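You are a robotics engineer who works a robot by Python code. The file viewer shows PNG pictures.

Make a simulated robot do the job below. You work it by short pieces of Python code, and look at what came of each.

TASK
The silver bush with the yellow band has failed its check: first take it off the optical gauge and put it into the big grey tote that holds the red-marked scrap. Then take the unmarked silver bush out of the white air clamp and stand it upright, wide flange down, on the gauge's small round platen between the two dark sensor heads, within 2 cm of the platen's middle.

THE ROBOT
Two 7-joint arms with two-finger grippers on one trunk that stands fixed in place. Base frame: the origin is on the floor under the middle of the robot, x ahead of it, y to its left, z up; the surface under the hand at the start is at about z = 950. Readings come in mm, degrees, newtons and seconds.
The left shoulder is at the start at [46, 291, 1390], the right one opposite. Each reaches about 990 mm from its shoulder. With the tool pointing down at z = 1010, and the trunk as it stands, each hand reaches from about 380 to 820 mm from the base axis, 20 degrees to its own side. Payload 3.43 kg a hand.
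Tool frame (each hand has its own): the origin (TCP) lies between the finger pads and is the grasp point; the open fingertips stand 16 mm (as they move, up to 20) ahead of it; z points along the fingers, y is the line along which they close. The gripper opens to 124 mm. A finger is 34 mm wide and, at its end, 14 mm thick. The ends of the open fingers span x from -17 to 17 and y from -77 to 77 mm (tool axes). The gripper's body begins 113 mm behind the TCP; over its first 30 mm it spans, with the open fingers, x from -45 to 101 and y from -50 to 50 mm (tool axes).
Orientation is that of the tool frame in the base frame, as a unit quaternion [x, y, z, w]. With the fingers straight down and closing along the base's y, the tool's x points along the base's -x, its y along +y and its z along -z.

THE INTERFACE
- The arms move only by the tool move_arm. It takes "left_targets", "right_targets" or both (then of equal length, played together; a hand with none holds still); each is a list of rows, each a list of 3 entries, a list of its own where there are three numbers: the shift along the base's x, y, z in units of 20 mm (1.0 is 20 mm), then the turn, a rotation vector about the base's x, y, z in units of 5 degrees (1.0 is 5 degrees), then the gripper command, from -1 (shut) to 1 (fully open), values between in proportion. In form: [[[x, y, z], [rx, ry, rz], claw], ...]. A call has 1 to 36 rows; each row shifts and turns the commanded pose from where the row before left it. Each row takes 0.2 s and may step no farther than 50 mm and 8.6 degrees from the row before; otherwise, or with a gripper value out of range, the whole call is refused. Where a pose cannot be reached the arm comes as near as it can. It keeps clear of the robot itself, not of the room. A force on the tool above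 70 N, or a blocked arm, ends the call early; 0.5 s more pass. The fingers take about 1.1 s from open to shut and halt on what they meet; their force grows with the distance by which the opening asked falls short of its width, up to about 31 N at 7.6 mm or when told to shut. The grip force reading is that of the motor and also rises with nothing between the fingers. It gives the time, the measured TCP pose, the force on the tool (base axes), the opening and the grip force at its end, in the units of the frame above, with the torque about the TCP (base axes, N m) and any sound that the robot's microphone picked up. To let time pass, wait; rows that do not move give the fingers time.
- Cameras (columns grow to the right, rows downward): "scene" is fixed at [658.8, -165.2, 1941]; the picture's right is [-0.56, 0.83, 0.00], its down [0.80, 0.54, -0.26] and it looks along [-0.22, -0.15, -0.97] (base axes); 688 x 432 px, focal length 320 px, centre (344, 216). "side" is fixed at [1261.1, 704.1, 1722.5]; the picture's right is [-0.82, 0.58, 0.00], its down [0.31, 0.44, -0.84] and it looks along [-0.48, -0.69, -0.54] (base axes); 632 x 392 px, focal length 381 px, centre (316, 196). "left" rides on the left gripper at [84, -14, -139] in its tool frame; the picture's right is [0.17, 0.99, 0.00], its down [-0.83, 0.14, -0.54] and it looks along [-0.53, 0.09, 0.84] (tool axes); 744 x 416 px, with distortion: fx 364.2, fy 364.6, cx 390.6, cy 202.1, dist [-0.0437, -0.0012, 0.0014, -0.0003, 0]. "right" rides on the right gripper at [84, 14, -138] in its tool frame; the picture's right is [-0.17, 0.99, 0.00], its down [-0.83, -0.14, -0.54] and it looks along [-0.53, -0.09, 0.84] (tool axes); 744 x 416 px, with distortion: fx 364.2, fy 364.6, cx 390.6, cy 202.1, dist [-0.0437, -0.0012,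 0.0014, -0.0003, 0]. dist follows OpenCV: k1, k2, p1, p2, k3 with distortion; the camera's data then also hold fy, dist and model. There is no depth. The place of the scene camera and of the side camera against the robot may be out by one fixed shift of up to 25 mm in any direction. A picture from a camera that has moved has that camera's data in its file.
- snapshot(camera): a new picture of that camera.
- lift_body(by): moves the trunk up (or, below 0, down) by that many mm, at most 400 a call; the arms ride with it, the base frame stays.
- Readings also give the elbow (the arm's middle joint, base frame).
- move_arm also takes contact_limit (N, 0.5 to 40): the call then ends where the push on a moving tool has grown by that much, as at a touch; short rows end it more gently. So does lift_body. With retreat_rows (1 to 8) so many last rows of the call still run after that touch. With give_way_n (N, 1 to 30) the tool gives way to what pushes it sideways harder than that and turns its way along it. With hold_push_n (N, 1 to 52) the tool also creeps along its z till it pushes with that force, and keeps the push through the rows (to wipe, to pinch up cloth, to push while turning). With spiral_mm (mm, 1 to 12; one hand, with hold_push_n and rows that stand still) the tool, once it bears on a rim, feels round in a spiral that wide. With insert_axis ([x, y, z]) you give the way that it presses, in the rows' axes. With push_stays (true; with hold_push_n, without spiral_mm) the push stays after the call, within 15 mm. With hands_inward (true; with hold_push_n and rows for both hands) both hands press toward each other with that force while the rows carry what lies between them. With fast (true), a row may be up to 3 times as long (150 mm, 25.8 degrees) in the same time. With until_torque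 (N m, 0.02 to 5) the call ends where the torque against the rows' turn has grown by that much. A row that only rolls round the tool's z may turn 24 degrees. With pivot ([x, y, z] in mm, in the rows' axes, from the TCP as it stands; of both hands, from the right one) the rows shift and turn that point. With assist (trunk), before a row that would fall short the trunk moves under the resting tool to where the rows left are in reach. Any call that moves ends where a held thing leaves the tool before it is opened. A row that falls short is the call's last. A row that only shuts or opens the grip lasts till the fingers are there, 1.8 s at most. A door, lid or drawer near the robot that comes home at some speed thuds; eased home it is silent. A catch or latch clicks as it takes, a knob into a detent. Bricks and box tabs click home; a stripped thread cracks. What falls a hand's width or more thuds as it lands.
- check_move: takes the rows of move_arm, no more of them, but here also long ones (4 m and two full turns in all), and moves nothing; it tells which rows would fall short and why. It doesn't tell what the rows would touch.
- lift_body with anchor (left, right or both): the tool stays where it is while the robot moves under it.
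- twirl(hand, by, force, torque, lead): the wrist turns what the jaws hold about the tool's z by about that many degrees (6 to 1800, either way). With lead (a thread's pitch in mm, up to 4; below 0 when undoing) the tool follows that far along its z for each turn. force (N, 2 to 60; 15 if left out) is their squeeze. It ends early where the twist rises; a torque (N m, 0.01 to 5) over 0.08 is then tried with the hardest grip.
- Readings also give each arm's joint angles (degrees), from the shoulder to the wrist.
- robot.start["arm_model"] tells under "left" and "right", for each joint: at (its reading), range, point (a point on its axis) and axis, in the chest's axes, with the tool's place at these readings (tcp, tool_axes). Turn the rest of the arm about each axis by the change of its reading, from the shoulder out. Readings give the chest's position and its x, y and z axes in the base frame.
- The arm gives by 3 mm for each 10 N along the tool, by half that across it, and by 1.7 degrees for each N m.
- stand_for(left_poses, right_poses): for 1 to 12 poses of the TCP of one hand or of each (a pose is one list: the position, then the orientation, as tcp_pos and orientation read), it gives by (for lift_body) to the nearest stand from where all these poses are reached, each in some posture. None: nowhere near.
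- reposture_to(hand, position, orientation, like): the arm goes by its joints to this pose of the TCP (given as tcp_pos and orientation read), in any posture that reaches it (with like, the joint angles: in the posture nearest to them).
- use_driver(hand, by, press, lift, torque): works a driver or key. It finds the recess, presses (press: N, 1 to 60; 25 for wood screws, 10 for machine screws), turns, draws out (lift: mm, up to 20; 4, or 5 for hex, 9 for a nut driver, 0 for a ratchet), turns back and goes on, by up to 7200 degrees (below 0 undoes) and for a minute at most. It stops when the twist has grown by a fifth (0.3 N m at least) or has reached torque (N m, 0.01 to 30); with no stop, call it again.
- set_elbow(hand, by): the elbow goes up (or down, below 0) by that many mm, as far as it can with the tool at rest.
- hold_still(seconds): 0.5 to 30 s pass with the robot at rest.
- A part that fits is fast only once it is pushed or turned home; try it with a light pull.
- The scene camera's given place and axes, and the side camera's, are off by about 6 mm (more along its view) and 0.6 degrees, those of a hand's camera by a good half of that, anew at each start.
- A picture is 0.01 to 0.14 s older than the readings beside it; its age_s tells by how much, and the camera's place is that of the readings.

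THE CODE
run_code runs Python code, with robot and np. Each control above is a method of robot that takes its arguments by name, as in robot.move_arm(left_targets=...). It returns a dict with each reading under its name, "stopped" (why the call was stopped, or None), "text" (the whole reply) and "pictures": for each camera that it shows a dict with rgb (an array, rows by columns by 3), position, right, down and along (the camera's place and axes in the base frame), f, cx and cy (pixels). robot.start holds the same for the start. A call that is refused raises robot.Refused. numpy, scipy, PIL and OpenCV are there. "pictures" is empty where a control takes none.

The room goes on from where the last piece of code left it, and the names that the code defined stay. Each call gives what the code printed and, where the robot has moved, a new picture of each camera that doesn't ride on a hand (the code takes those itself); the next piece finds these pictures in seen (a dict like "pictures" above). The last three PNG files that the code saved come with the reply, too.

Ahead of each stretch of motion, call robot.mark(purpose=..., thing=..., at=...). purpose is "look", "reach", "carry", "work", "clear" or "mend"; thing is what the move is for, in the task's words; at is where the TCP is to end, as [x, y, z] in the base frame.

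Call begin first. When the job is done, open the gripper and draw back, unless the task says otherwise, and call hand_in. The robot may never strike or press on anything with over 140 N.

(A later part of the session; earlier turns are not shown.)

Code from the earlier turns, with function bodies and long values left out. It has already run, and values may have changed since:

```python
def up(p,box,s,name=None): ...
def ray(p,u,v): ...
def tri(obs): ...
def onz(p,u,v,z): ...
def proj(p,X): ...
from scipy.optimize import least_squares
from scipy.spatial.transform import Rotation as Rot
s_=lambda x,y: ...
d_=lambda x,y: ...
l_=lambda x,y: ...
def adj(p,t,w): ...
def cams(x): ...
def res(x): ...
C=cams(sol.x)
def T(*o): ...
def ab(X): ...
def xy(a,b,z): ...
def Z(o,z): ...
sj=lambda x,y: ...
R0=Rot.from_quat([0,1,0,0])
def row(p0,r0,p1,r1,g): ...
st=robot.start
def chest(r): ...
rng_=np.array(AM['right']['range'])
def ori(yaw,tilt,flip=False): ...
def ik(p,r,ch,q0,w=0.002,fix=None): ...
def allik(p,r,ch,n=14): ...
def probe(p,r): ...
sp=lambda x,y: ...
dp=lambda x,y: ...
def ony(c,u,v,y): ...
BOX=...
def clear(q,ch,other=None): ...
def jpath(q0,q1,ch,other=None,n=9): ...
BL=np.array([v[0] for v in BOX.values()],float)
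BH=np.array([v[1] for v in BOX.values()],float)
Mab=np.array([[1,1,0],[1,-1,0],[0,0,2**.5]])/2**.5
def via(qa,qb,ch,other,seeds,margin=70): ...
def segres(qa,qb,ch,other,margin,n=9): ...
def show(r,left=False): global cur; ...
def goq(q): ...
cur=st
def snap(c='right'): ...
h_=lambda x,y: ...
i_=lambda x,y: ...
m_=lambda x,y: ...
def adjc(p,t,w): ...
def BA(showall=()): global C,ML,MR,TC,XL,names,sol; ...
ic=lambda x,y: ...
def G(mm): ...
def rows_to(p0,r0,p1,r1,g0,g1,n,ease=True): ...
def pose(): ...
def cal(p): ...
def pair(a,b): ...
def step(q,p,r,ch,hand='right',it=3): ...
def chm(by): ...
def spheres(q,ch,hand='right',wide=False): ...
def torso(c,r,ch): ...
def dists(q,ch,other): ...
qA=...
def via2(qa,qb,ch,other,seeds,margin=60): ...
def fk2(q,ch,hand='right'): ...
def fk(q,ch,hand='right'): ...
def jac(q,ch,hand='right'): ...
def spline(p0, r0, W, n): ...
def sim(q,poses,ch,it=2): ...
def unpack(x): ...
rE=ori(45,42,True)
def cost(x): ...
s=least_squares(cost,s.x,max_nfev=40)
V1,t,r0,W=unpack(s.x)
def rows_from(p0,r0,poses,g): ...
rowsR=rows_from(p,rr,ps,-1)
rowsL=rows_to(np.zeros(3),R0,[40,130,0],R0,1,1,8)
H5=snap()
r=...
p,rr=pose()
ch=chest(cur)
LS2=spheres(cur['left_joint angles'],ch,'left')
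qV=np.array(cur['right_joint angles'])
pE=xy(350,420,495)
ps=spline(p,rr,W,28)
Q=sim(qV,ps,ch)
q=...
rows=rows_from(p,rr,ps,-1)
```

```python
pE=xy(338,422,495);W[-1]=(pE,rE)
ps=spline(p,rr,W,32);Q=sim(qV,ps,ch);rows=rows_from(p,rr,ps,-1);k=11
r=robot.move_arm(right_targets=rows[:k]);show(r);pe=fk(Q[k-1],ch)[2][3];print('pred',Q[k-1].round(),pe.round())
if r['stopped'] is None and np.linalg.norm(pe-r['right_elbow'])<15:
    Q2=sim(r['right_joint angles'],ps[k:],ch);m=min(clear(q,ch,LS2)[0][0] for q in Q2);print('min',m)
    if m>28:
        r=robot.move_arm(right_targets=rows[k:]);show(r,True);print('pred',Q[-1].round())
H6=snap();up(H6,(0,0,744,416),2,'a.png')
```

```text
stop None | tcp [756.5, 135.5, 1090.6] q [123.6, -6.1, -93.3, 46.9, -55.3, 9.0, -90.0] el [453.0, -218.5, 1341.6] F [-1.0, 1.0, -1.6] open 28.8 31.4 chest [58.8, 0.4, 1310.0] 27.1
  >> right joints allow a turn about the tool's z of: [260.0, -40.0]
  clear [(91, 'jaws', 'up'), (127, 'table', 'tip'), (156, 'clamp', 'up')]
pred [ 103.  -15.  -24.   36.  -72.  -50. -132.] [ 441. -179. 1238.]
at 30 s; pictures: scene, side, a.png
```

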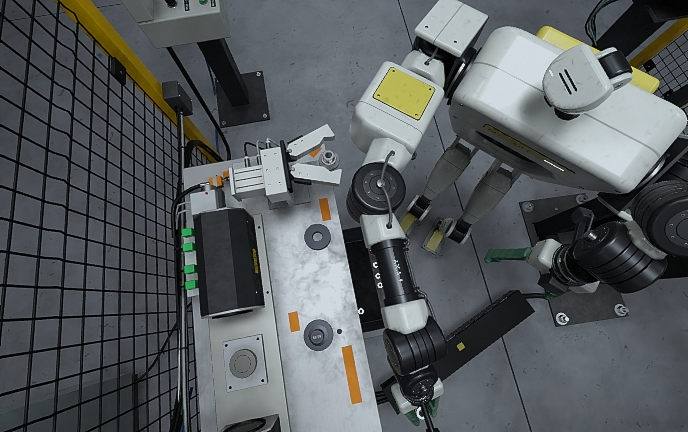

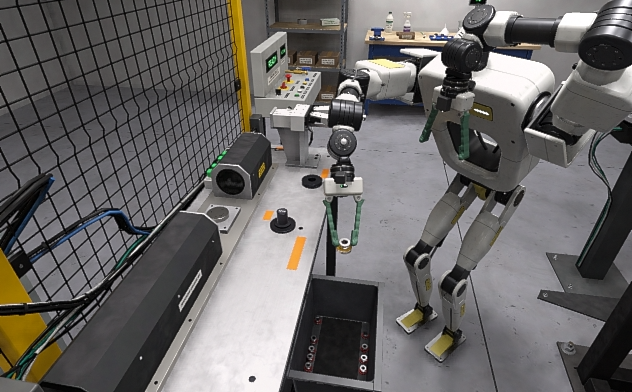

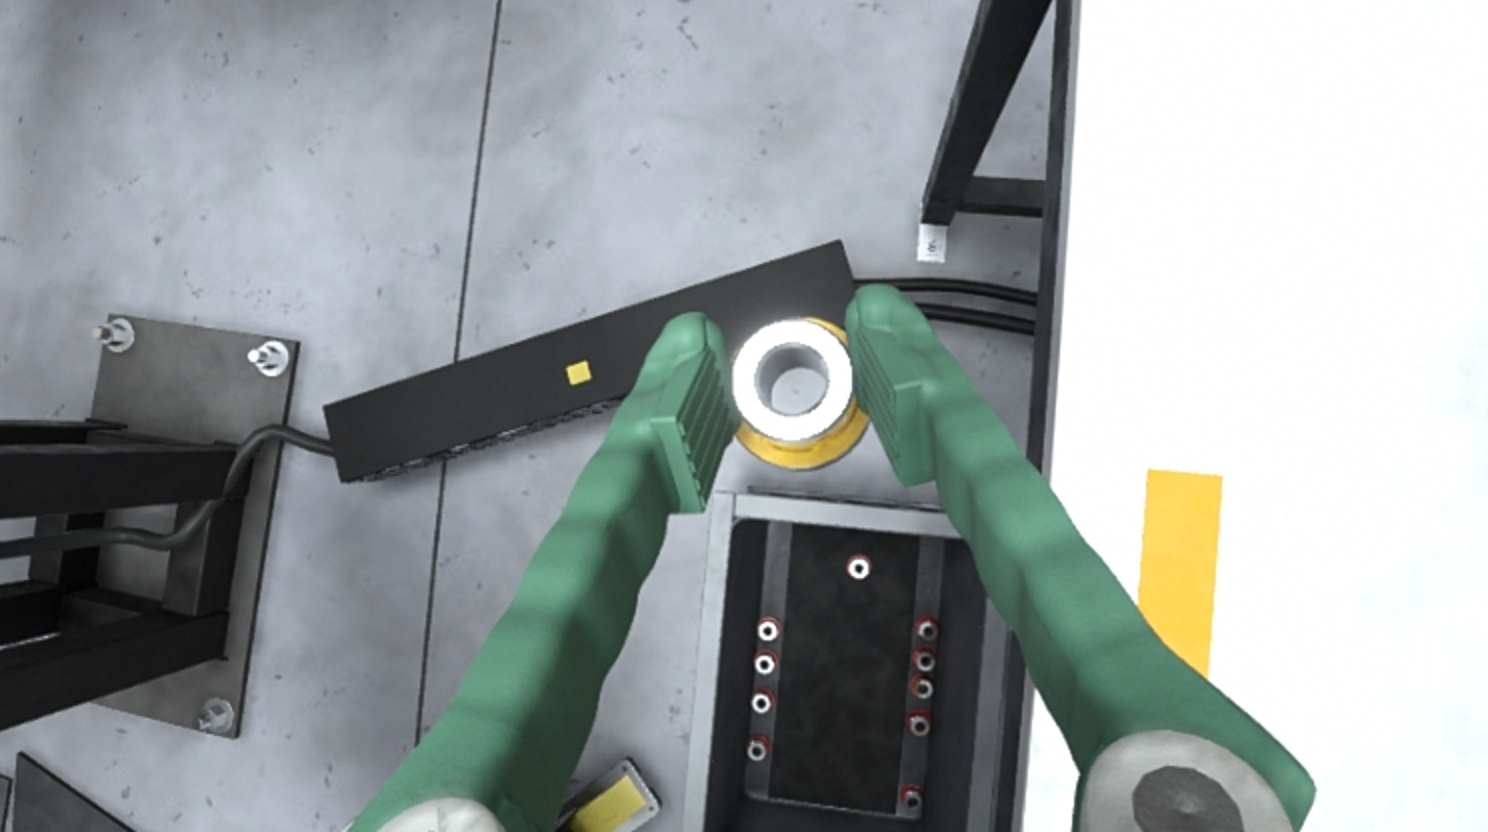

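```python
mid=rng_.mean(1);half=(rng_[:,1]-rng_[:,0])/2
def family(q,ch,hand='right',n=30,ds=4):
    t,Rt,_=fk(q,ch,hand);r=Rot.from_matrix(Rt);out={0:np.array(q,float)}
    for sg in(1,-1):
        qq=np.array(q,float);prev=None
        for i in range(1,n):
            v=np.linalg.svd(jac(qq,ch,hand)[2])[2][-1]
            if prev is None: v=v*np.sign(v[2])*sg
            elif v@prev<0:v=-v
            prev=v;qq=qq+ds*v
            if (qq>rng_[:,1]).any() or (qq<rng_[:,0]).any():break
            qq=step(qq,t,r,ch,hand,2);out[i*sg]=qq
    return [out[k] for k in sorted(out)]
for q in ([128.3,22.4,-101.2,53.4,-54.3,-9.8,-59.3],[119,17.1,-103.7,39.8,-44.6,-6.3,-65.2],cur['right_joint angles'],cur['left_joint angles'],st['right_joint angles']):
    F=np.array(family(q,ch,'left' if q is cur['left_joint angles'] else 'right'));u=np.abs(F-mid)/half;mg=np.minimum(F-rng_[:,0],rng_[:,1]-F).min(1)
    print(q)
    for nm,c in (('p2',(u**2).sum(1)),('p4',(u**4).sum(1)),('max',u.max(1)),('deg',-mg),('abs2',((F-mid)**2).sum(1))): print('   ',nm,F[c.argmin()].round())
q=np.array(cur['right_joint angles'])
for i,((p_,r_),q) in enumerate(zip(ps[k:],sim(q,ps[k:],ch))): print(i,p_.round(),q.round(),fk(q,ch)[2][3].round(),clear(q,ch,LS2)[:2])
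print(cur['text'])
```

```text
[128.3, 22.4, -101.2, 53.4, -54.3, -9.8, -59.3]
    p2 [118.  23. -72.  50. -62. -27. -76.]
    p4 [118.  23. -72.  50. -62. -27. -76.]
    max [127.  23. -98.  53. -55. -11. -61.]
    deg [ 133.   21. -112.   55.  -50.   -4.  -52.]
    abs2 [113.  22. -61.  49. -64. -35. -82.]
[119, 17.1, -103.7, 39.8, -44.6, -6.3, -65.2]
    p2 [ 101.   16.  -45.   38.  -47.  -42. -109.]
    p4 [106.  17. -58.  37. -49. -33. -98.]
    max [113.  18. -84.  37. -49. -17. -80.]
    deg [ 120.   17. -107.   40.  -44.   -5.  -63.]
    abs2 [108.  18. -67.  37. -50. -28. -92.]
[123.6, -6.1, -93.3, 46.9, -55.3, 9.0, -90.0]
    p2 [ 131.   -6. -112.   53.  -41.   20.  -74.]
    p4 [125.  -6. -98.  48. -52.  12. -86.]
    max [ 126.   -6. -101.   49.  -50.   13.  -84.]
    deg [ 126.   -6. -101.   49.  -50.   13.  -84.]
    abs2 [122.  -6. -88.  45. -58.   6. -94.]
[166.6, 22.3, -97.2, 119.6, -76.2, 45.6, -169.9]
    p2 [ 167.   22.  -97.  120.  -76.   46. -170.]
    p4 [ 168.   22. -100.  120.  -74.   46. -169.]
    max [ 168.   22. -100.  120.  -74.   46. -169.]
    deg [ 167.   22.  -97.  120.  -76.   46. -170.]
    abs2 [ 161.   22.  -90.  119.  -84.   44. -171.]
[0.0, 138.3, 23.6, 102.4, -75.8, 43.6, 126.0]
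    p2 [  4. 147.  10. 105. -60.  49. 131.]
    p4 [  2. 142.  17. 104. -68.  46. 128.]
    max [  0. 138.  24. 102. -76.  44. 126.]
    deg [  0. 138.  24. 102. -76.  44. 126.]
    abs2 [  2. 141.  19. 103. -71.  45. 128.]
0 [ 736.  155. 1068.] [121.  -5. -92.  53. -53.   5. -88.] [ 456. -225. 1325.] [(75, 'jaws', 'up'), (129, 'table', 'tip')]
1 [ 715.  170. 1043.] [118.  -4. -92.  59. -50.  -1. -86.] [ 458. -234. 1304.] [(57, 'jaws', 'up'), (122, 'clamp', 'up')]
2 [ 694.  180. 1016.] [114.  -2. -92.  66. -46.  -7. -85.] [ 459. -247. 1280.] [(33, 'jaws', 'up'), (98, 'clamp', 'up')]
3 [671. 185. 987.] [110.   1. -93.  73. -41. -14. -84.] [ 458. -263. 1252.] [(7, 'jaws', 'up'), (73, 'clamp', 'up')]
4 [649. 186. 956.] [106.   3. -95.  79. -35. -20. -84.] [ 454. -278. 1222.] [(-18, 'jaws', 'up'), (52, 'clamp', 'up')]
5 [630. 182. 924.] [102.   5. -98.  82. -29. -26. -86.] [ 447. -291. 1195.] [(-42, 'jaws', 'up'), (40, 'clamp', 'up')]
6 [613. 175. 892.] [  98.    6. -100.   85.  -22.  -29.  -89.] [ 439. -301. 1170.] [(-58, 'jaws', 'up'), (33, 'clamp', 'up')]
7 [599. 165. 859.] [  95.    8. -103.   86.  -16.  -31.  -92.] [ 430. -311. 1147.] [(-71, 'jaws', 'up'), (28, 'clamp', 'up')]
8 [587. 152. 825.] [  92.    9. -106.   86.   -9.  -32.  -95.] [ 419. -319. 1127.] [(-82, 'jaws', 'up'), (27, 'clamp', 'up')]
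9 [577. 137. 792.] [  89.   10. -109.   85.   -4.  -32.  -98.] [ 409. -327. 1108.] [(-70, 'jaws', 'up'), (28, 'clamp', 'up')]
10 [569. 119. 759.] [  86.   11. -112.   83.    1.  -31. -100.] [ 398. -333. 1092.] [(-54, 'jaws', 'up'), (31, 'clamp', 'up')]
11 [562. 101. 727.] [  83.   11. -114.   80.    5.  -30. -102.] [ 388. -338. 1078.] [(-42, 'jaws', 'up'), (35, 'clamp', 'up')]
12 [557.  81. 695.] [  81.   12. -116.   77.    7.  -28. -103.] [ 377. -342. 1064.] [(-36, 'jaws', 'up'), (35, 'table', 'fore')]
13 [552.  61. 665.] [  79.   12. -117.   74.    9.  -25. -104.] [ 367. -344. 1052.] [(-27, 'jaws', 'up'), (25, 'table', 'fore')]
14 [549.  41. 635.] [  76.   12. -118.   70.   11.  -23. -104.] [ 356. -345. 1041.] [(-17, 'jaws', 'up'), (17, 'table', 'up')]
15 [546.  22. 607.] [  74.   12. -119.   65.   12.  -20. -104.] [ 346. -344. 1030.] [(-7, 'jaws', 'up'), (11, 'table', 'up')]
16 [544.   3. 581.] [  72.   12. -119.   60.   13.  -17. -103.] [ 336. -341. 1019.] [(5, 'jaws', 'up'), (7, 'table', 'up')]
17 [542. -15. 556.] [  70.   11. -120.   55.   13.  -14. -103.] [ 325. -336. 1009.] [(7, 'table', 'up'), (17, 'jaws', 'up')]
18 [540. -31. 533.] [  68.   10. -120.   49.   13.  -11. -102.] [ 315. -328.  999.] [(11, 'table', 'up'), (31, 'jaws', 'up')]
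19 [539. -46. 513.] [  66.    8. -120.   43.   14.   -7. -101.] [ 303. -318.  990.] [(20, 'table', 'up'), (45, 'jaws', 'up')]
20 [537. -59. 495.] [  63.    6. -120.   36.   14.   -3. -100.] [ 291. -305.  980.] [(33, 'table', 'up'), (58, 'jaws', 'up')]
time: 29.9
left_tcp_pos: [395.4, 123.1, 1253.1]
left_orientation: [0.0, 1.0, 0.001, 0.0]
left_force: [-0.4, -0.4, 0.1]
left_ft_torque: [-0.04, -0.01, 0.0]
left_opening: 124.1
left_finger_force: 0.1
left_joint angles: [166.6, 22.3, -97.2, 119.6, -76.2, 45.6, -169.9]
left_elbow: [317.4, 403.9, 1578.3]
right_tcp_pos: [756.5, 135.5, 1090.6]
right_orientation: [0.832, 0.461, 0.271, -0.148]
right_force: [-1.0, 1.0, -1.6]
right_ft_torque: [-0.01, -0.05, 0.0]
right_opening: 28.8
right_finger_force: 31.4
right_joint angles: [123.6, -6.1, -93.3, 46.9, -55.3, 9.0, -90.0]
right_elbow: [453.0, -218.5, 1341.6]
right joints allow a turn about the tool's z of: [260.0, -40.0]
trunk travel left (down, up): [-456.0, 134.0]
chest position: [58.8, 0.4, 1310.0]
chest axes: [[0.8906, -0.0001, -0.4548], [0.0, 1.0, -0.0002], [0.4548, 0.0002, 0.8906]]
at 30 s; pictures: none, as the robot has not moved
```

```python
def simn(q,poses,ch,gain=600,chs=None,hand='right'):
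    Q=[];q=np.array(q,float)
    for j,(p,r) in enumerate(poses):
        c=chs[j] if chs else ch
        q=step(q,p,r,c,hand,2)
        for kk in range(3 if gain else 0):
            u=(q-mid)/half;g=np.sign(u)*np.maximum(0,np.abs(u)-.7)/half*100
            v=np.linalg.svd(jac(q,c,hand)[2])[2][-1];q=q-v*np.clip(gain/10*(v@g),-4,4);q=step(q,p,r,c,hand,1)
        Q.append(q)
    return Q
for g in (200,600,2000,5000): print(g,simn(qV,ps[:k],ch,g)[-1].round())
p,rr=pose();q=np.array(cur['right_joint angles']);pM,rM,qM=p,rr,q
sh=fk(q,ch)[2][1];print(sh,np.linalg.norm(fk(q,ch)[2][5]-sh),ab(fk(q,ch)[2][5]))
def onarc(y,dep,Rad,r):
    h=np.sqrt(Rad**2-(y-sh[1])**2);w=np.array([sh[0]+h*np.cos(np.radians(dep)),y,sh[2]-h*np.sin(np.radians(dep))]);return (w+245*r.as_matrix()[:,2],r)
pE=xy(345,412,492)
W2=[onarc(70,15,722,ori(57,40,True)),onarc(62,32,728,ori(55,42,True)),onarc(-20,49,728,ori(50,42,True)),(pE,rE)]
ps2=spline(p,rr,W2,26)
Qa=simn(q,ps2,ch,0);Qb=simn(q,ps2,ch,2000)
for (p_,r_),a,b in zip(ps2,Qa,Qb):
    worst=min(clear(f,ch)[0] for f in family(a,ch,n=14,ds=8))
    print(p_.round(),a.round(),clear(a,ch,LS2)[0],b.round(),clear(b,ch,LS2)[:2],'worst',worst)
bs=np.linspace(0,-400,9);chs=[chm(-88+b) for b in bs]
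for b,c,qq in zip(bs,chs,simn(Qb[-1],[(pE+[0,0,b],rE) for b in bs],ch,2000,chs)): print(b,qq.round(),fk(qq,c)[2][3].round(),clear(qq,c))
rows2=rows_from(p,rr,ps2,-1);print(max(np.linalg.norm(r[0]) for r in rows2)*20,robot.check_move(right_targets=rows2)['text'])
```

```text
200 [ 104.  -14.  -29.   36.  -73.  -46. -129.]
600 [ 107.  -12.  -38.   36.  -73.  -37. -124.]
2000 [ 113.   -9.  -62.   39.  -69.  -15. -110.]
5000 [ 118.   -7.  -76.   43.  -64.   -3. -101.]
[  76.0809 -290.306  1300.6475] 676.3111059918053 [ 491.   469.8 1289.2]
[ 759.  145. 1075.] [122.  -7. -94.  45. -53.   9. -91.] (86, 'jaws', 'up') [122.  -7. -95.  46. -53.   9. -90.] [(88, 'jaws', 'up'), (117, 'table', 'tip')] worst (52, 'jaws', 'up')
[ 762.  155. 1057.] [120.  -9. -95.  42. -51.   9. -91.] (84, 'jaws', 'up') [121.  -9. -97.  43. -50.  10. -89.] [(86, 'jaws', 'up'), (108, 'table', 'tip')] worst (54, 'jaws', 'up')
[ 765.  166. 1037.] [118. -11. -96.  39. -49.   9. -92.] (82, 'jaws', 'up') [ 119.  -11. -100.   40.  -47.   11.  -89.] [(85, 'jaws', 'up'), (100, 'table', 'tip')] worst (57, 'jaws', 'up')
[ 767.  178. 1014.] [116. -14. -97.  35. -47.   9. -93.] (84, 'jaws', 'up') [ 118.  -14. -103.   37.  -43.   12.  -88.] [(86, 'jaws', 'up'), (95, 'table', 'tip')] worst (63, 'jaws', 'up')
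[768. 189. 990.] [113. -17. -99.  30. -44.  10. -95.] (88, 'jaws', 'up') [ 115.  -16. -105.   32.  -40.   14.  -88.] [(88, 'jaws', 'up'), (93, 'table', 'fing')] worst (71, 'jaws', 'up')
[767. 199. 963.] [ 111.  -20. -101.   25.  -41.   12.  -96.] (83, 'left', 'up/fg') [ 112.  -19. -108.   28.  -37.   15.  -88.] [(88, 'left', 'up/fg'), (88, 'table', 'fing')] worst (88, 'table', 'fing')
[764. 206. 934.] [ 107.  -22. -103.   20.  -38.   13.  -96.] (69, 'left', 'up/fg') [ 109.  -21. -111.   24.  -34.   15.  -88.] [(76, 'left', 'up/fg'), (89, 'table', 'fing')] worst (89, 'table', 'fing')
[757. 210. 903.] [ 104.  -23. -105.   19.  -35.   12.  -97.] (67, 'left', 'up/fg') [ 106.  -22. -112.   23.  -31.   14.  -88.] [(74, 'left', 'up/fg'), (85, 'table', 'body')] worst (86, 'table', 'body')
[747. 210. 871.] [ 101.  -22. -104.   20.  -32.   10.  -98.] (77, 'left', 'up/fg') [ 102.  -21. -110.   23.  -29.   11.  -91.] [(80, 'left', 'up/fg'), (81, 'table', 'body')] worst (81, 'table', 'body')
[734. 208. 838.] [  97.  -20. -104.   23.  -29.    6.  -99.] (83, 'table', 'wr') [  98.  -20. -107.   24.  -28.    7.  -96.] [(83, 'table', 'wr'), (85, 'jaws', 'up')] worst (81, 'jaws', 'up')
[721. 202. 805.] [  94.  -18. -104.   26.  -26.    3. -100.] (77, 'jaws', 'up') [  94.  -18. -104.   26.  -26.    3. -100.] [(77, 'jaws', 'up'), (77, 'table', 'wr')] worst (61, 'table', 'fore')
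[706. 194. 772.] [  91.  -17. -105.   28.  -23.    1. -100.] (71, 'jaws', 'up') [  90.  -17. -102.   28.  -24.    0. -103.] [(71, 'jaws', 'up'), (78, 'table', 'wr')] worst (55, 'table', 'fore')
[692. 183. 740.] [  87.  -15. -105.   29.  -20.   -1. -101.] (66, 'jaws', 'up') [  86.  -15. -101.   29.  -21.   -2. -106.] [(67, 'jaws', 'up'), (69, 'table', 'fore')] worst (55, 'table', 'fore')
[678. 171. 709.] [  84.  -14. -106.   30.  -17.   -2. -102.] (64, 'jaws', 'up') [  83.  -13.  -99.   29.  -19.   -4. -109.] [(65, 'jaws', 'up'), (68, 'table', 'fore')] worst (59, 'table', 'fore')
[664. 156. 679.] [  81.  -12. -107.   31.  -14.   -3. -103.] (61, 'jaws', 'up') [  79.  -12.  -98.   30.  -16.   -5. -112.] [(64, 'jaws', 'up'), (69, 'table', 'fore')] worst (60, 'jaws', 'up')
[650. 139. 652.] [  79.  -11. -108.   31.  -11.   -4. -103.] (61, 'jaws', 'up') [  76.  -10.  -97.   31.  -14.   -6. -114.] [(65, 'jaws', 'up'), (70, 'table', 'fore')] worst (59, 'jaws', 'up')
[636. 121. 627.] [  76.   -9. -109.   32.   -8.   -4. -104.] (62, 'jaws', 'up') [  73.   -8.  -97.   31.  -11.   -6. -116.] [(67, 'jaws', 'up'), (70, 'table', 'fore')] worst (58, 'jaws', 'up')
[622. 102. 604.] [  74.   -7. -109.   33.   -6.   -5. -105.] (63, 'jaws', 'up') [  70.   -6.  -96.   32.   -9.   -6. -118.] [(69, 'jaws', 'up'), (71, 'table', 'fore')] worst (58, 'jaws', 'up')
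[609.  81. 584.] [  72.   -5. -110.   34.   -3.   -5. -105.] (63, 'jaws', 'up') [  68.   -4.  -96.   33.   -6.   -6. -119.] [(71, 'jaws', 'up'), (71, 'table', 'up')] worst (57, 'jaws', 'up')
[596.  60. 566.] [  70.   -3. -110.   35.   -0.   -5. -106.] (63, 'jaws', 'up') [  66.   -2.  -96.   34.   -4.   -6. -120.] [(64, 'table', 'up'), (72, 'jaws', 'up')] worst (56, 'jaws', 'up')
[584.  39. 549.] [  68.   -1. -111.   35.    2.   -5. -106.] (56, 'table', 'up') [  64.    0.  -96.   35.   -2.   -5. -121.] [(59, 'table', 'up'), (72, 'jaws', 'up')] worst (56, 'jaws', 'up')
[572.  19. 535.] [  66.    1. -111.   36.    4.   -5. -107.] (51, 'table', 'up') [  63.    2.  -97.   36.    0.   -4. -121.] [(54, 'table', 'up'), (71, 'jaws', 'up')] worst (51, 'table', 'up')
[561.  -0. 522.] [  65.    2. -112.   36.    6.   -4. -107.] (47, 'table', 'up') [  61.    3.  -98.   36.    2.   -4. -121.] [(51, 'table', 'up'), (71, 'jaws', 'up')] worst (47, 'table', 'up')
[552. -18. 511.] [  63.    4. -112.   35.    8.   -4. -107.] (45, 'table', 'up') [  60.    5.  -98.   36.    4.   -2. -121.] [(50, 'table', 'up'), (71, 'jaws', 'up')] worst (45, 'table', 'up')
[543. -34. 501.] [  62.    5. -112.   35.   10.   -3. -107.] (45, 'table', 'up') [  59.    6.  -98.   35.    5.   -1. -121.] [(49, 'table', 'up'), (72, 'jaws', 'up')] worst (44, 'table', 'up')
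[535. -47. 492.] [  61.    5. -112.   34.   11.   -2. -108.] (46, 'table', 'up') [  57.    6.  -99.   34.    7.   -0. -120.] [(50, 'table', 'up'), (74, 'jaws', 'up')] worst (45, 'table', 'up')
0.0 [  58.    5.  -99.   32.    7.    1. -120.] [ 265. -296.  967.] [(55, 'table', 'up'), (77, 'jaws', 'up'), (97, 'leg', 'up')]
-50.0 [  61.    7.  -99.   37.    8.   -2. -121.] [ 274. -309.  915.] [(39, 'table', 'up'), (69, 'leg', 'up'), (85, 'jaws', 'up')]
-100.0 [  65.    9. -100.   40.    9.   -4. -121.] [ 283. -319.  864.] [(26, 'table', 'up'), (56, 'leg', 'up'), (94, 'jaws', 'up')]
-150.0 [  68.   10. -100.   42.   10.   -5. -121.] [ 290. -326.  813.] [(31, 'table', 'up'), (48, 'leg', 'up'), (68, 'toteN', 'tip')]
-200.0 [  72.   11. -101.   44.   10.   -6. -121.] [ 296. -332.  762.] [(41, 'leg', 'up'), (44, 'table', 'up'), (52, 'toteN', 'tip')]
-250.0 [  75.   12. -102.   47.   11.   -8. -121.] [ 303. -338.  711.] [(34, 'leg', 'up'), (42, 'toteN', 'fing'), (52, 'table', 'up')]
-300.0 [  79.   12. -103.   49.   13.   -9. -121.] [ 311. -344.  660.] [(27, 'leg', 'up'), (34, 'toteN', 'body'), (67, 'table', 'up')]
-350.0 [  82.   13. -103.   51.   14.  -10. -121.] [ 319. -350.  609.] [(21, 'leg', 'up'), (29, 'toteN', 'body'), (78, 'table', 'up')]
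-400.0 [  85.   14. -104.   53.   15.  -12. -122.] [ 327. -355.  557.] [(16, 'leg', 'up'), (22, 'toteN', 'wr'), (55, 'toteR', 'fore')]
36.964305997579096 right hand would fall short: row 5, 6 (row 5: the arm would meet the robot's body; short by 8.0 mm and 0.0 degrees; another posture of the arm reaches the last pose; with assist the robot looks for a place from which the rows are in reach)
at 30 s; pictures: scene, side
```

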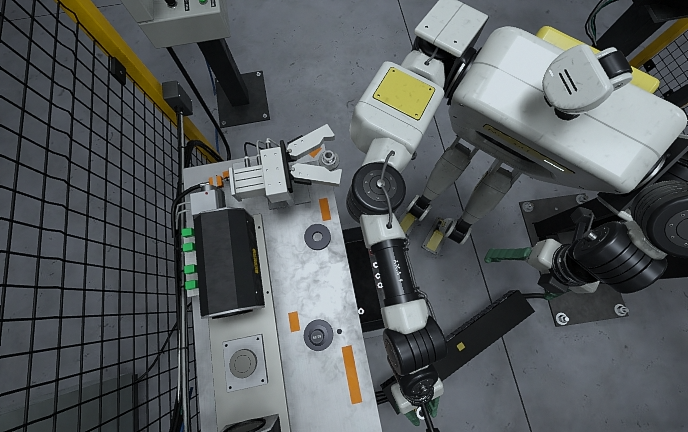

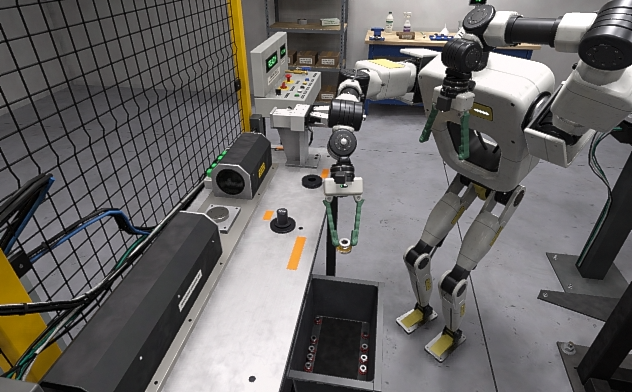

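```python
def onb(o,b):
    oo,d=ray(C[o[0]],o[1],o[2]);oo=Mab@oo;d=Mab@d;return (oo+d*(b-oo[1])/d[1]).round()
print('leg',[onb(d_(662,800),b) for b in(540,560,580)],[onb(d_(628,800),b) for b in(580,600,620)],Z(l_(535,115),0),Z(l_(1300,575),0))
def qp(q): 
    t,Rt,J=fk(q,ch);return J[5]
def wp(q,r): return (qp(q)+245*r.as_matrix()[:,2],r)
pE=xy(355,412,497)
W2=[wp([108,-9,-96,47,-40,0,-92],ori(58,41,True)),wp([90,-8.5,-98,44,-22,-5,-100],ori(55,42,True)),wp([72,-4,-98,36,-8,-5,-115],ori(50,42,True)),(pE,rE)]
ps2=spline(p,rr,W2,24)
Qa=simn(q,ps2,ch,0);Qb=simn(q,ps2,ch,5000)
for (p_,r_),a,b in zip(ps2,Qa,Qb):
    worst=min(clear(f,ch)[0] for f in family(a,ch,n=7,ds=8))
    print(p_.round(),b.round(),clear(b,ch,LS2)[:2],'worst',worst)
for b,c,qq in zip(bs,chs,simn(Qb[-1],[(pE+[0,0,b],rE) for b in bs],ch,5000,chs)): print(b,qq.round(),fk(qq,c)[2][3].round(),clear(qq,c))
rows2=rows_from(p,rr,ps2,-1);print(max(np.linalg.norm(r[0]) for r in rows2)*20,robot.check_move(right_targets=rows2)['text'])
```

```text
leg [array([-163.,  540.,  206.]), array([-364.,  560.,   12.]), array([-565.,  580., -183.])] [array([-101.,  580.,  259.]), array([-255.,  600.,  109.]), array([-408.,  620.,  -40.])] (array([ 606.5, -788.7,    0. ]), array([-128.8,  986.6,    0. ])) (array([1113.9,  319.3,    0. ]), array([1013.4,  561.9,    0. ]))
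[ 754.  144. 1074.] [122.  -6. -95.  48. -52.   8. -88.] [(84, 'jaws', 'up'), (118, 'table', 'tip')] worst (54, 'jaws', 'up')
[ 751.  153. 1055.] [121.  -6. -96.  49. -50.   7. -88.] [(76, 'jaws', 'up'), (111, 'table', 'tip')] worst (46, 'jaws', 'up')
[ 748.  163. 1033.] [118.  -7. -97.  49. -47.   5. -88.] [(67, 'jaws', 'up'), (106, 'table', 'tip')] worst (38, 'jaws', 'up')
[ 744.  173. 1009.] [115.  -7. -96.  49. -45.   3. -90.] [(56, 'jaws', 'up'), (105, 'table', 'tip')] worst (32, 'jaws', 'up')
[740. 182. 982.] [112.  -8. -96.  48. -43.   1. -92.] [(46, 'jaws', 'up'), (102, 'table', 'fing')] worst (28, 'jaws', 'up')
[734. 190. 953.] [108.  -9. -95.  47. -41.  -2. -94.] [(37, 'jaws', 'up'), (102, 'table', 'fing')] worst (27, 'jaws', 'up')
[727. 196. 922.] [104.  -9. -93.  46. -39.  -4. -97.] [(30, 'jaws', 'up'), (102, 'table', 'body')] worst (25, 'jaws', 'up')
[719. 198. 888.] [ 100.   -9.  -92.   45.  -36.   -7. -101.] [(26, 'jaws', 'up'), (94, 'table', 'body')] worst (25, 'jaws', 'up')
[709. 197. 854.] [  96.   -9.  -91.   44.  -34.   -9. -104.] [(26, 'jaws', 'up'), (93, 'table', 'body')] worst (26, 'jaws', 'up')
[699. 192. 819.] [  92.   -9.  -90.   44.  -31.  -11. -108.] [(28, 'jaws', 'up'), (87, 'table', 'wr')] worst (27, 'jaws', 'up')
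[689. 184. 784.] [  87.   -9.  -89.   42.  -28.  -12. -111.] [(27, 'jaws', 'up'), (71, 'table', 'fore')] worst (28, 'jaws', 'up')
[679. 173. 749.] [  84.   -8.  -89.   41.  -25.  -12. -115.] [(29, 'jaws', 'up'), (60, 'table', 'fore')] worst (27, 'jaws', 'up')
[669. 159. 716.] [  80.   -8.  -89.   40.  -22.  -12. -117.] [(34, 'jaws', 'up'), (56, 'table', 'fore')] worst (28, 'jaws', 'up')
[658. 143. 684.] [  77.   -7.  -89.   38.  -19.  -11. -120.] [(42, 'jaws', 'up'), (57, 'table', 'fore')] worst (30, 'jaws', 'up')
[647. 125. 655.] [  74.   -6.  -90.   37.  -15.  -10. -121.] [(50, 'jaws', 'up'), (57, 'table', 'fore')] worst (34, 'jaws', 'up')
[636. 106. 628.] [  72.   -5.  -92.   36.  -12.   -8. -121.] [(56, 'jaws', 'up'), (57, 'table', 'fore')] worst (38, 'jaws', 'up')
[624.  85. 603.] [  70.   -3.  -93.   36.   -9.   -7. -121.] [(59, 'table', 'fore'), (60, 'jaws', 'up')] worst (41, 'jaws', 'up')
[611.  65. 582.] [  68.   -2.  -94.   36.   -6.   -6. -121.] [(60, 'table', 'up'), (63, 'jaws', 'up')] worst (45, 'jaws', 'up')
[598.  44. 563.] [  66.    0.  -95.   36.   -4.   -5. -121.] [(55, 'table', 'up'), (66, 'jaws', 'up')] worst (48, 'jaws', 'up')
[585.  24. 546.] [  64.    2.  -96.   36.   -1.   -5. -121.] [(51, 'table', 'up'), (67, 'jaws', 'up')] worst (49, 'table', 'up')
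[572.   5. 531.] [  62.    3.  -97.   36.    1.   -4. -120.] [(49, 'table', 'up'), (68, 'jaws', 'up')] worst (46, 'table', 'up')
[561. -12. 518.] [  61.    4.  -98.   36.    3.   -3. -120.] [(48, 'table', 'up'), (69, 'jaws', 'up')] worst (44, 'table', 'up')
[551. -27. 507.] [  59.    5.  -98.   35.    4.   -2. -120.] [(49, 'table', 'up'), (71, 'jaws', 'up')] worst (44, 'table', 'up')
[542. -40. 497.] [  58.    6.  -98.   34.    6.   -1. -120.] [(51, 'table', 'up'), (73, 'jaws', 'up')] worst (46, 'table', 'up')
0.0 [  58.    5.  -98.   32.    6.    0. -120.] [ 270. -291.  969.] [(56, 'table', 'up'), (77, 'jaws', 'up'), (100, 'leg', 'up')]
-50.0 [  62.    7.  -99.   37.    7.   -2. -120.] [ 279. -304.  917.] [(38, 'table', 'up'), (72, 'leg', 'up'), (84, 'jaws', 'up')]
-100.0 [  66.    8. -100.   40.    8.   -4. -120.] [ 288. -315.  866.] [(25, 'table', 'up'), (59, 'leg', 'up'), (93, 'jaws', 'up')]
-150.0 [  69.    9. -100.   43.    9.   -6. -120.] [ 295. -322.  815.] [(30, 'table', 'up'), (51, 'leg', 'up'), (71, 'toteN', 'tip')]
-200.0 [  72.   10. -101.   45.   10.   -7. -120.] [ 301. -328.  764.] [(42, 'table', 'up'), (44, 'leg', 'up'), (53, 'toteN', 'tip')]
-250.0 [  76.   11. -102.   47.   11.   -8. -120.] [ 308. -334.  713.] [(37, 'leg', 'up'), (42, 'toteN', 'fing'), (50, 'table', 'up')]
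-300.0 [  80.   12. -103.   49.   12.  -10. -120.] [ 316. -340.  662.] [(30, 'leg', 'up'), (35, 'toteN', 'body'), (66, 'table', 'up')]
-350.0 [  83.   13. -104.   51.   13.  -11. -121.] [ 325. -347.  611.] [(24, 'leg', 'up'), (29, 'toteN', 'body'), (77, 'table', 'up')]
-400.0 [  86.   14. -104.   53.   14.  -12. -122.] [ 332. -352.  559.] [(20, 'leg', 'up'), (22, 'toteN', 'wr'), (66, 'toteR', 'fore')]
37.65549862618799 every row is in reach
at 30 s; pictures: scene, side
```

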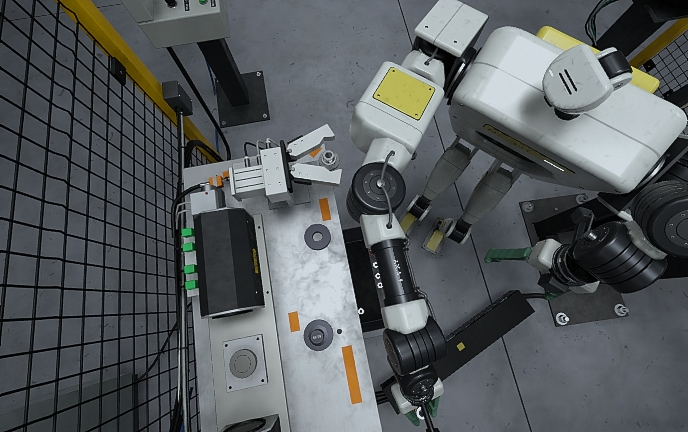

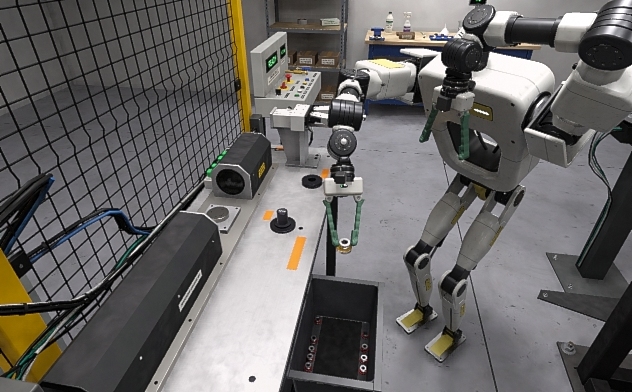

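```python
from PIL import ImageDraw
def armpts(q,ch):
    t,Rt,J,A=fk2(q,ch);z=A[2]*np.sign(A[2]@(J[3]-J[1]));y=A[3];x=(J[3]-J[1])-z*((J[3]-J[1])@z);x/=np.linalg.norm(x)
    P_=[J[1]+z*l+x*a+y*b for l in(115,190,270) for a in(-62,0,62) for b in(-62,0,62) if a or b]
    P_+=[J[1]+z*l+x*a+y*b for l in(310,350) for a in(-42,42) for b in(-45,0,45)]
    P_+=[J[3]+y*b+52*(np.cos(u)*x+np.sin(u)*z) for b in(-65,0,65) for u in np.linspace(0,6.28,13)]
    return np.array(P_)
Sn=snap('scene');im=up(Sn,(290,20,490,260),5);dr=ImageDraw.Draw(im)
for X in armpts(q,ch):
    u,v=(proj(C['S'],X)-[290,20])*5;dr.ellipse([u-4,v-4,u+4,v+4],fill='red')
im.save('a.png')
def fine(q,ch):
    A=armpts(q,ch)@Mab.T;d=np.linalg.norm(np.maximum(0,np.maximum(BL[None]-A[:,None],A[:,None]-BH[None])),axis=2).min(0);return round(d.min()),list(BOX)[d.argmin()]
print([fine(b,ch) for b in Qb])
print([fine(qq,c) for c,qq in zip(chs,simn(Qb[-1],[(pE+[0,0,b],rE) for b in bs],ch,5000,chs))])
```

```text
[(91, 'jaws'), (85, 'jaws'), (75, 'jaws'), (64, 'jaws'), (52, 'jaws'), (36, 'jaws'), (31, 'jaws'), (35, 'jaws'), (35, 'jaws'), (34, 'jaws'), (31, 'jaws'), (32, 'jaws'), (35, 'jaws'), (41, 'jaws'), (50, 'jaws'), (56, 'jaws'), (56, 'jaws'), (56, 'jaws'), (55, 'jaws'), (54, 'jaws'), (54, 'jaws'), (54, 'jaws'), (56, 'jaws'), (57, 'jaws')]
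[(61, 'jaws'), (43, 'table'), (30, 'table'), (30, 'table'), (42, 'table'), (34, 'table'), (50, 'leg'), (44, 'leg'), (40, 'leg')]
at 30 s; pictures: a.png
```

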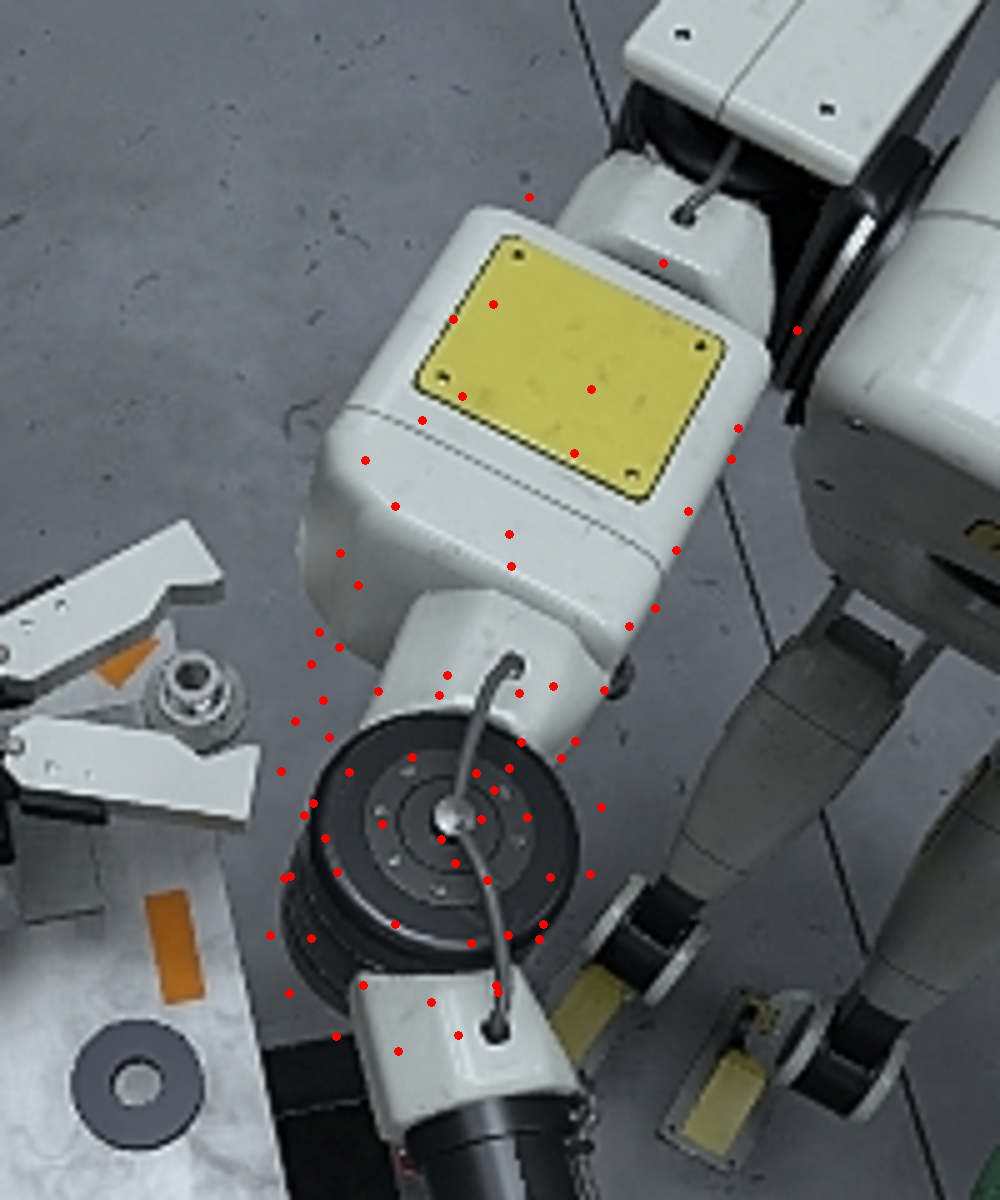

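```python
r=robot.move_arm(right_targets=rows2);show(r,True);print(fine(r['right_joint angles'],chest(r)))
H7=snap();up(H7,(0,0,744,416),2,'a.png')
```

```text
stop None | tcp [539.4, -41.2, 496.4] q [61.4, 4.7, -112.6, 33.7, 10.6, -2.3, -106.8] el [284.4, -292.2, 976.4] F [-0.7, -0.8, -0.6] open 28.8 30.9 chest [58.5, -0.1, 1310.0] 27.0
  left [395.1, 122.6, 1253.2] [166.6, 22.3, -97.1, 119.6, -76.2, 45.6, -169.9] [318.7, 407.7, 1578.8] [0.4, 0.0, 0.2]
  >> right joints allow a turn about the tool's z of: [260.0, -90.0]
  clear [(46, 'table', 'up'), (68, 'jaws', 'up'), (98, 'leg', 'up')]
(57, 'jaws')
at 35 s; pictures: scene, side, a.png
```

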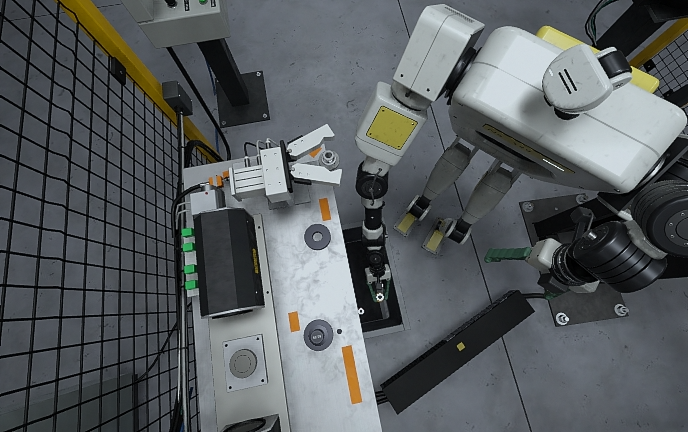

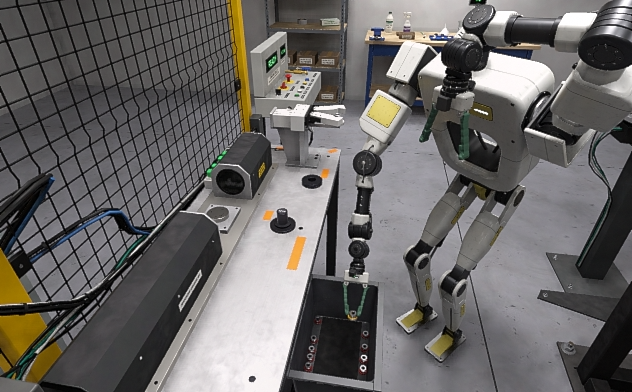

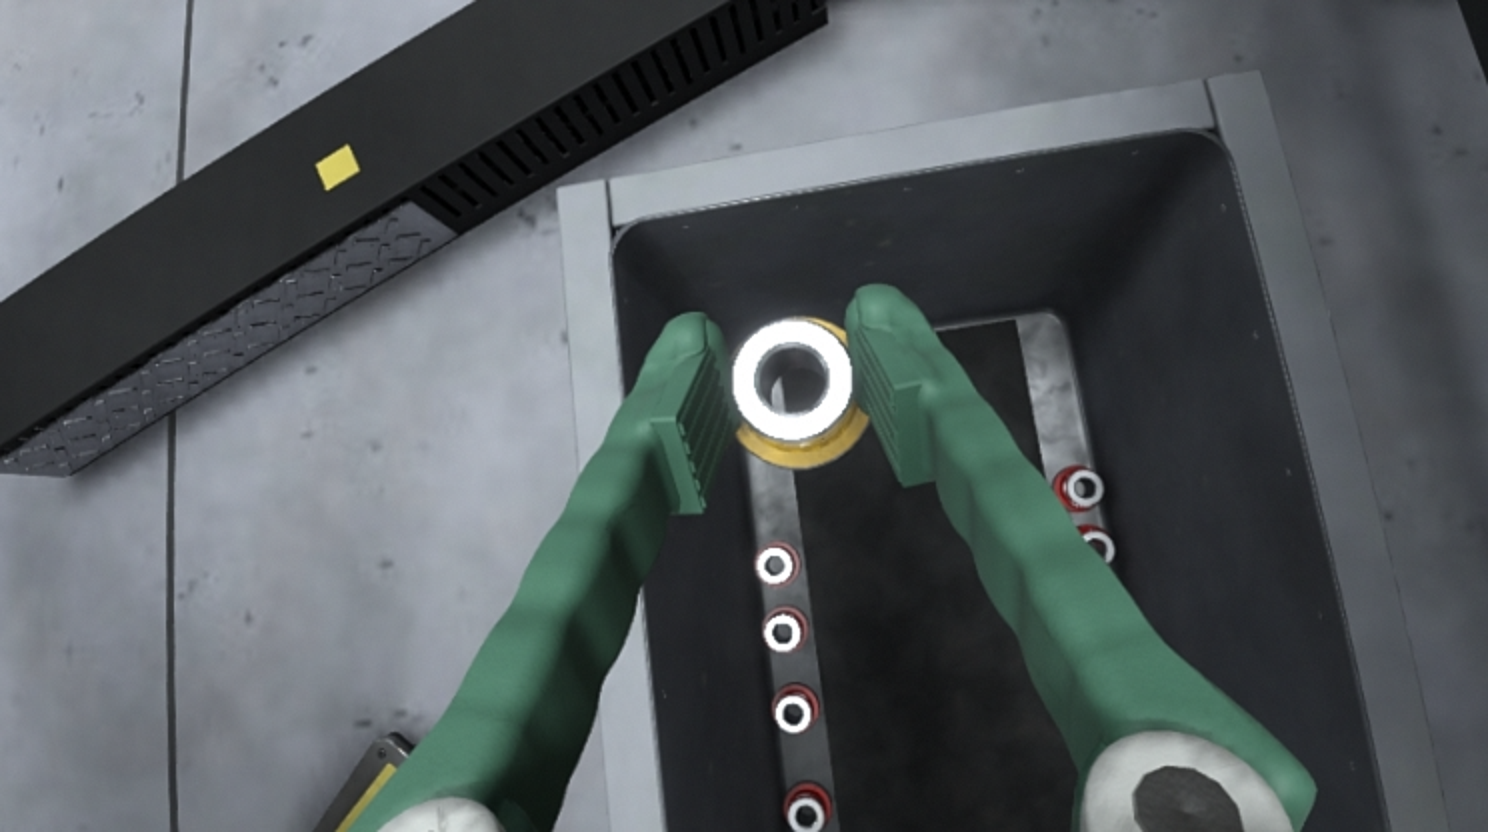

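```python
HANG=cur
c7=cal(H7)
print('rim',[ab(onz(c7,u/2,v/2,270)) for u,v in[(613,260),(660,800),(1225,150),(900,172)]])
q=np.array(cur['right_joint angles']);p,rr=pose()
print([fine(qq,c) for c,qq in zip(chs,simn(q,[(p+[0,0,b],rr) for b in bs],ch,0,chs))])
r=robot.lift_body(by=-180);show(r,True);print(fine(r['right_joint angles'],chest(r)),fk(r['right_joint angles'],chest(r))[2][1],r['trunk travel left (down, up)'])
H8=snap();up(H8,(0,0,744,416),2,'a.png')
```

```text
rim [array([487.7, 303.1, 270. ]), array([195.7, 300.3, 270. ]), array([493.5, 647.9, 270. ]), array([511. , 472.3, 270. ])]
[(61, 'jaws'), (44, 'table'), (30, 'table'), (27, 'table'), (34, 'table'), (33, 'table'), (48, 'leg'), (39, 'leg'), (32, 'leg')]
stop None | tcp [540.9, -40.2, 316.6] q [67.1, 7.8, -104.8, 39.4, 10.9, -4.6, -116.3] el [294.1, -311.3, 789.4] F [-0.5, 0.2, -1.6] open 28.8 31.0 chest [90.3, 0.1, 1138.7] 36.7
  left [394.0, 122.4, 1073.1] [169.0, 23.1, -84.4, 125.0, -83.8, 44.3, -163.5] [378.8, 412.2, 1375.9] [1.2, -0.4, 0.5]
  clear [(49, 'table', 'up'), (57, 'toteN', 'tip'), (60, 'leg', 'up')]
(44, 'table') [ 106.334  -290.902  1126.7731] [-276.0, 314.0]
at 38 s; pictures: scene, side, a.png
```

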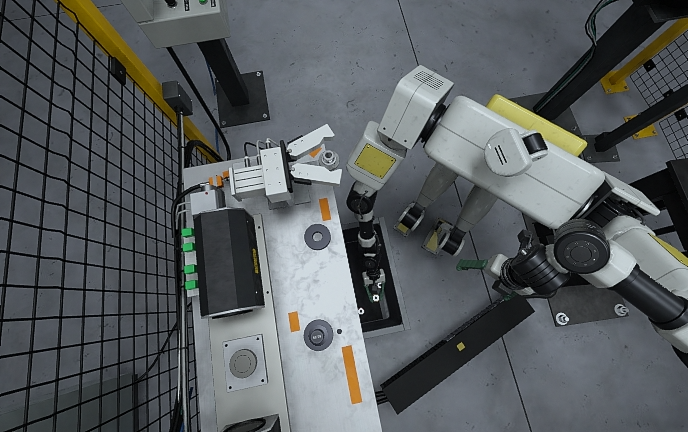

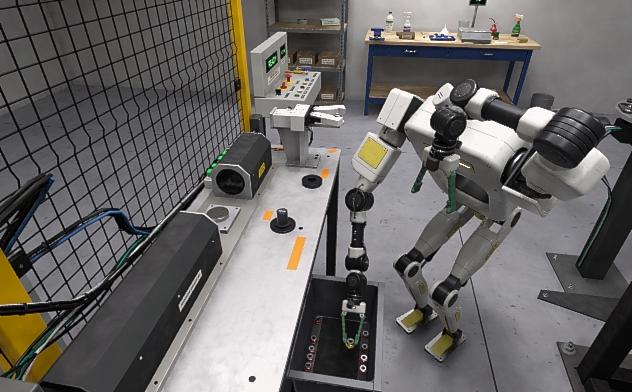

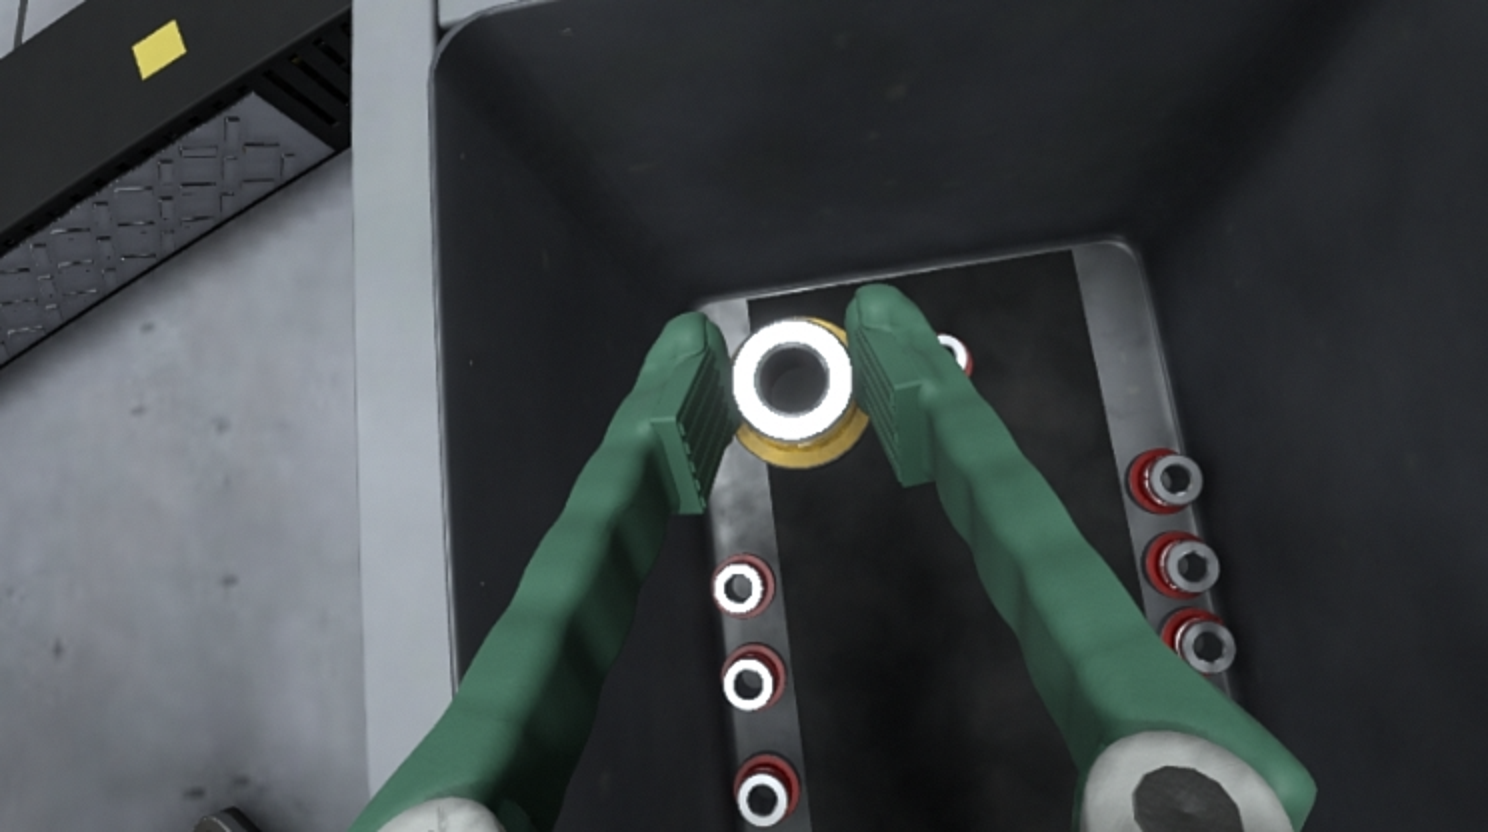

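```python
c8=cal(H8);c6=cal(H6)
print('b4',ab(tri([(c8,740/2,588/2),(c7,774/2,565/2),(C['D'],170+772/4,70+1192/4),(C['S'],160+880/4,100+740/4)])[0]))
print('b5',ab(tri([(c6,859/2,567/2),(C['L'],1106/3,236/3),(C['S'],160+804/4,100+845/4)])[0]))
print('mat',tri([(c8,1071/2,250/2),(c7,1016/2,320/2),(C['L'],1082/3,312/3)]))
sb=[onz(C['S'],u,v,0) for u,v in[(556,326),(630,315),(530,235)]];print('stand',sb)
if min(s_[1] for s_ in sb[:2])>600:
    r=robot.lift_body(by=-245);show(r,True);print(fine(r['right_joint angles'],chest(r)),r['trunk travel left (down, up)'])
    H9=snap();up(H9,(0,0,744,416),2,'a.png')
```

```text
b4 [294.7 344.2  32.3]
b5 [415.1 484.2  35.4]
mat (array([748.6, -71.6,  15.2]), [0.4, 2.2, 2.3])
stand [array([ 81.3, 926.2,  -0. ]), array([-213. , 1257.3,    0. ]), array([-323.6,  574. ,    0. ])]
stop None | tcp [540.9, -41.9, 71.8] q [71.5, 15.7, -98.0, 56.7, 13.6, -13.3, -127.8] el [326.3, -365.4, 523.8] F [-0.5, -0.4, -1.2] open 28.8 30.7 chest [162.2, -1.2, 887.5] 47.6
  left [444.4, 122.5, 772.1] [169.7, 23.5, -83.2, 126.1, -83.5, 44.5, -162.3] [484.4, 415.4, 1070.6] [1.1, 0.1, 0.6]
  >> the left hand was carried 51.0 mm aside
  clear [(5, 'leg', 'up'), (21, 'toteN', 'wr'), (52, 'toteR', 'fore')]
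(26, 'leg') [-31.0, 559.0]
at 41 s; pictures: scene, side, a.png
```

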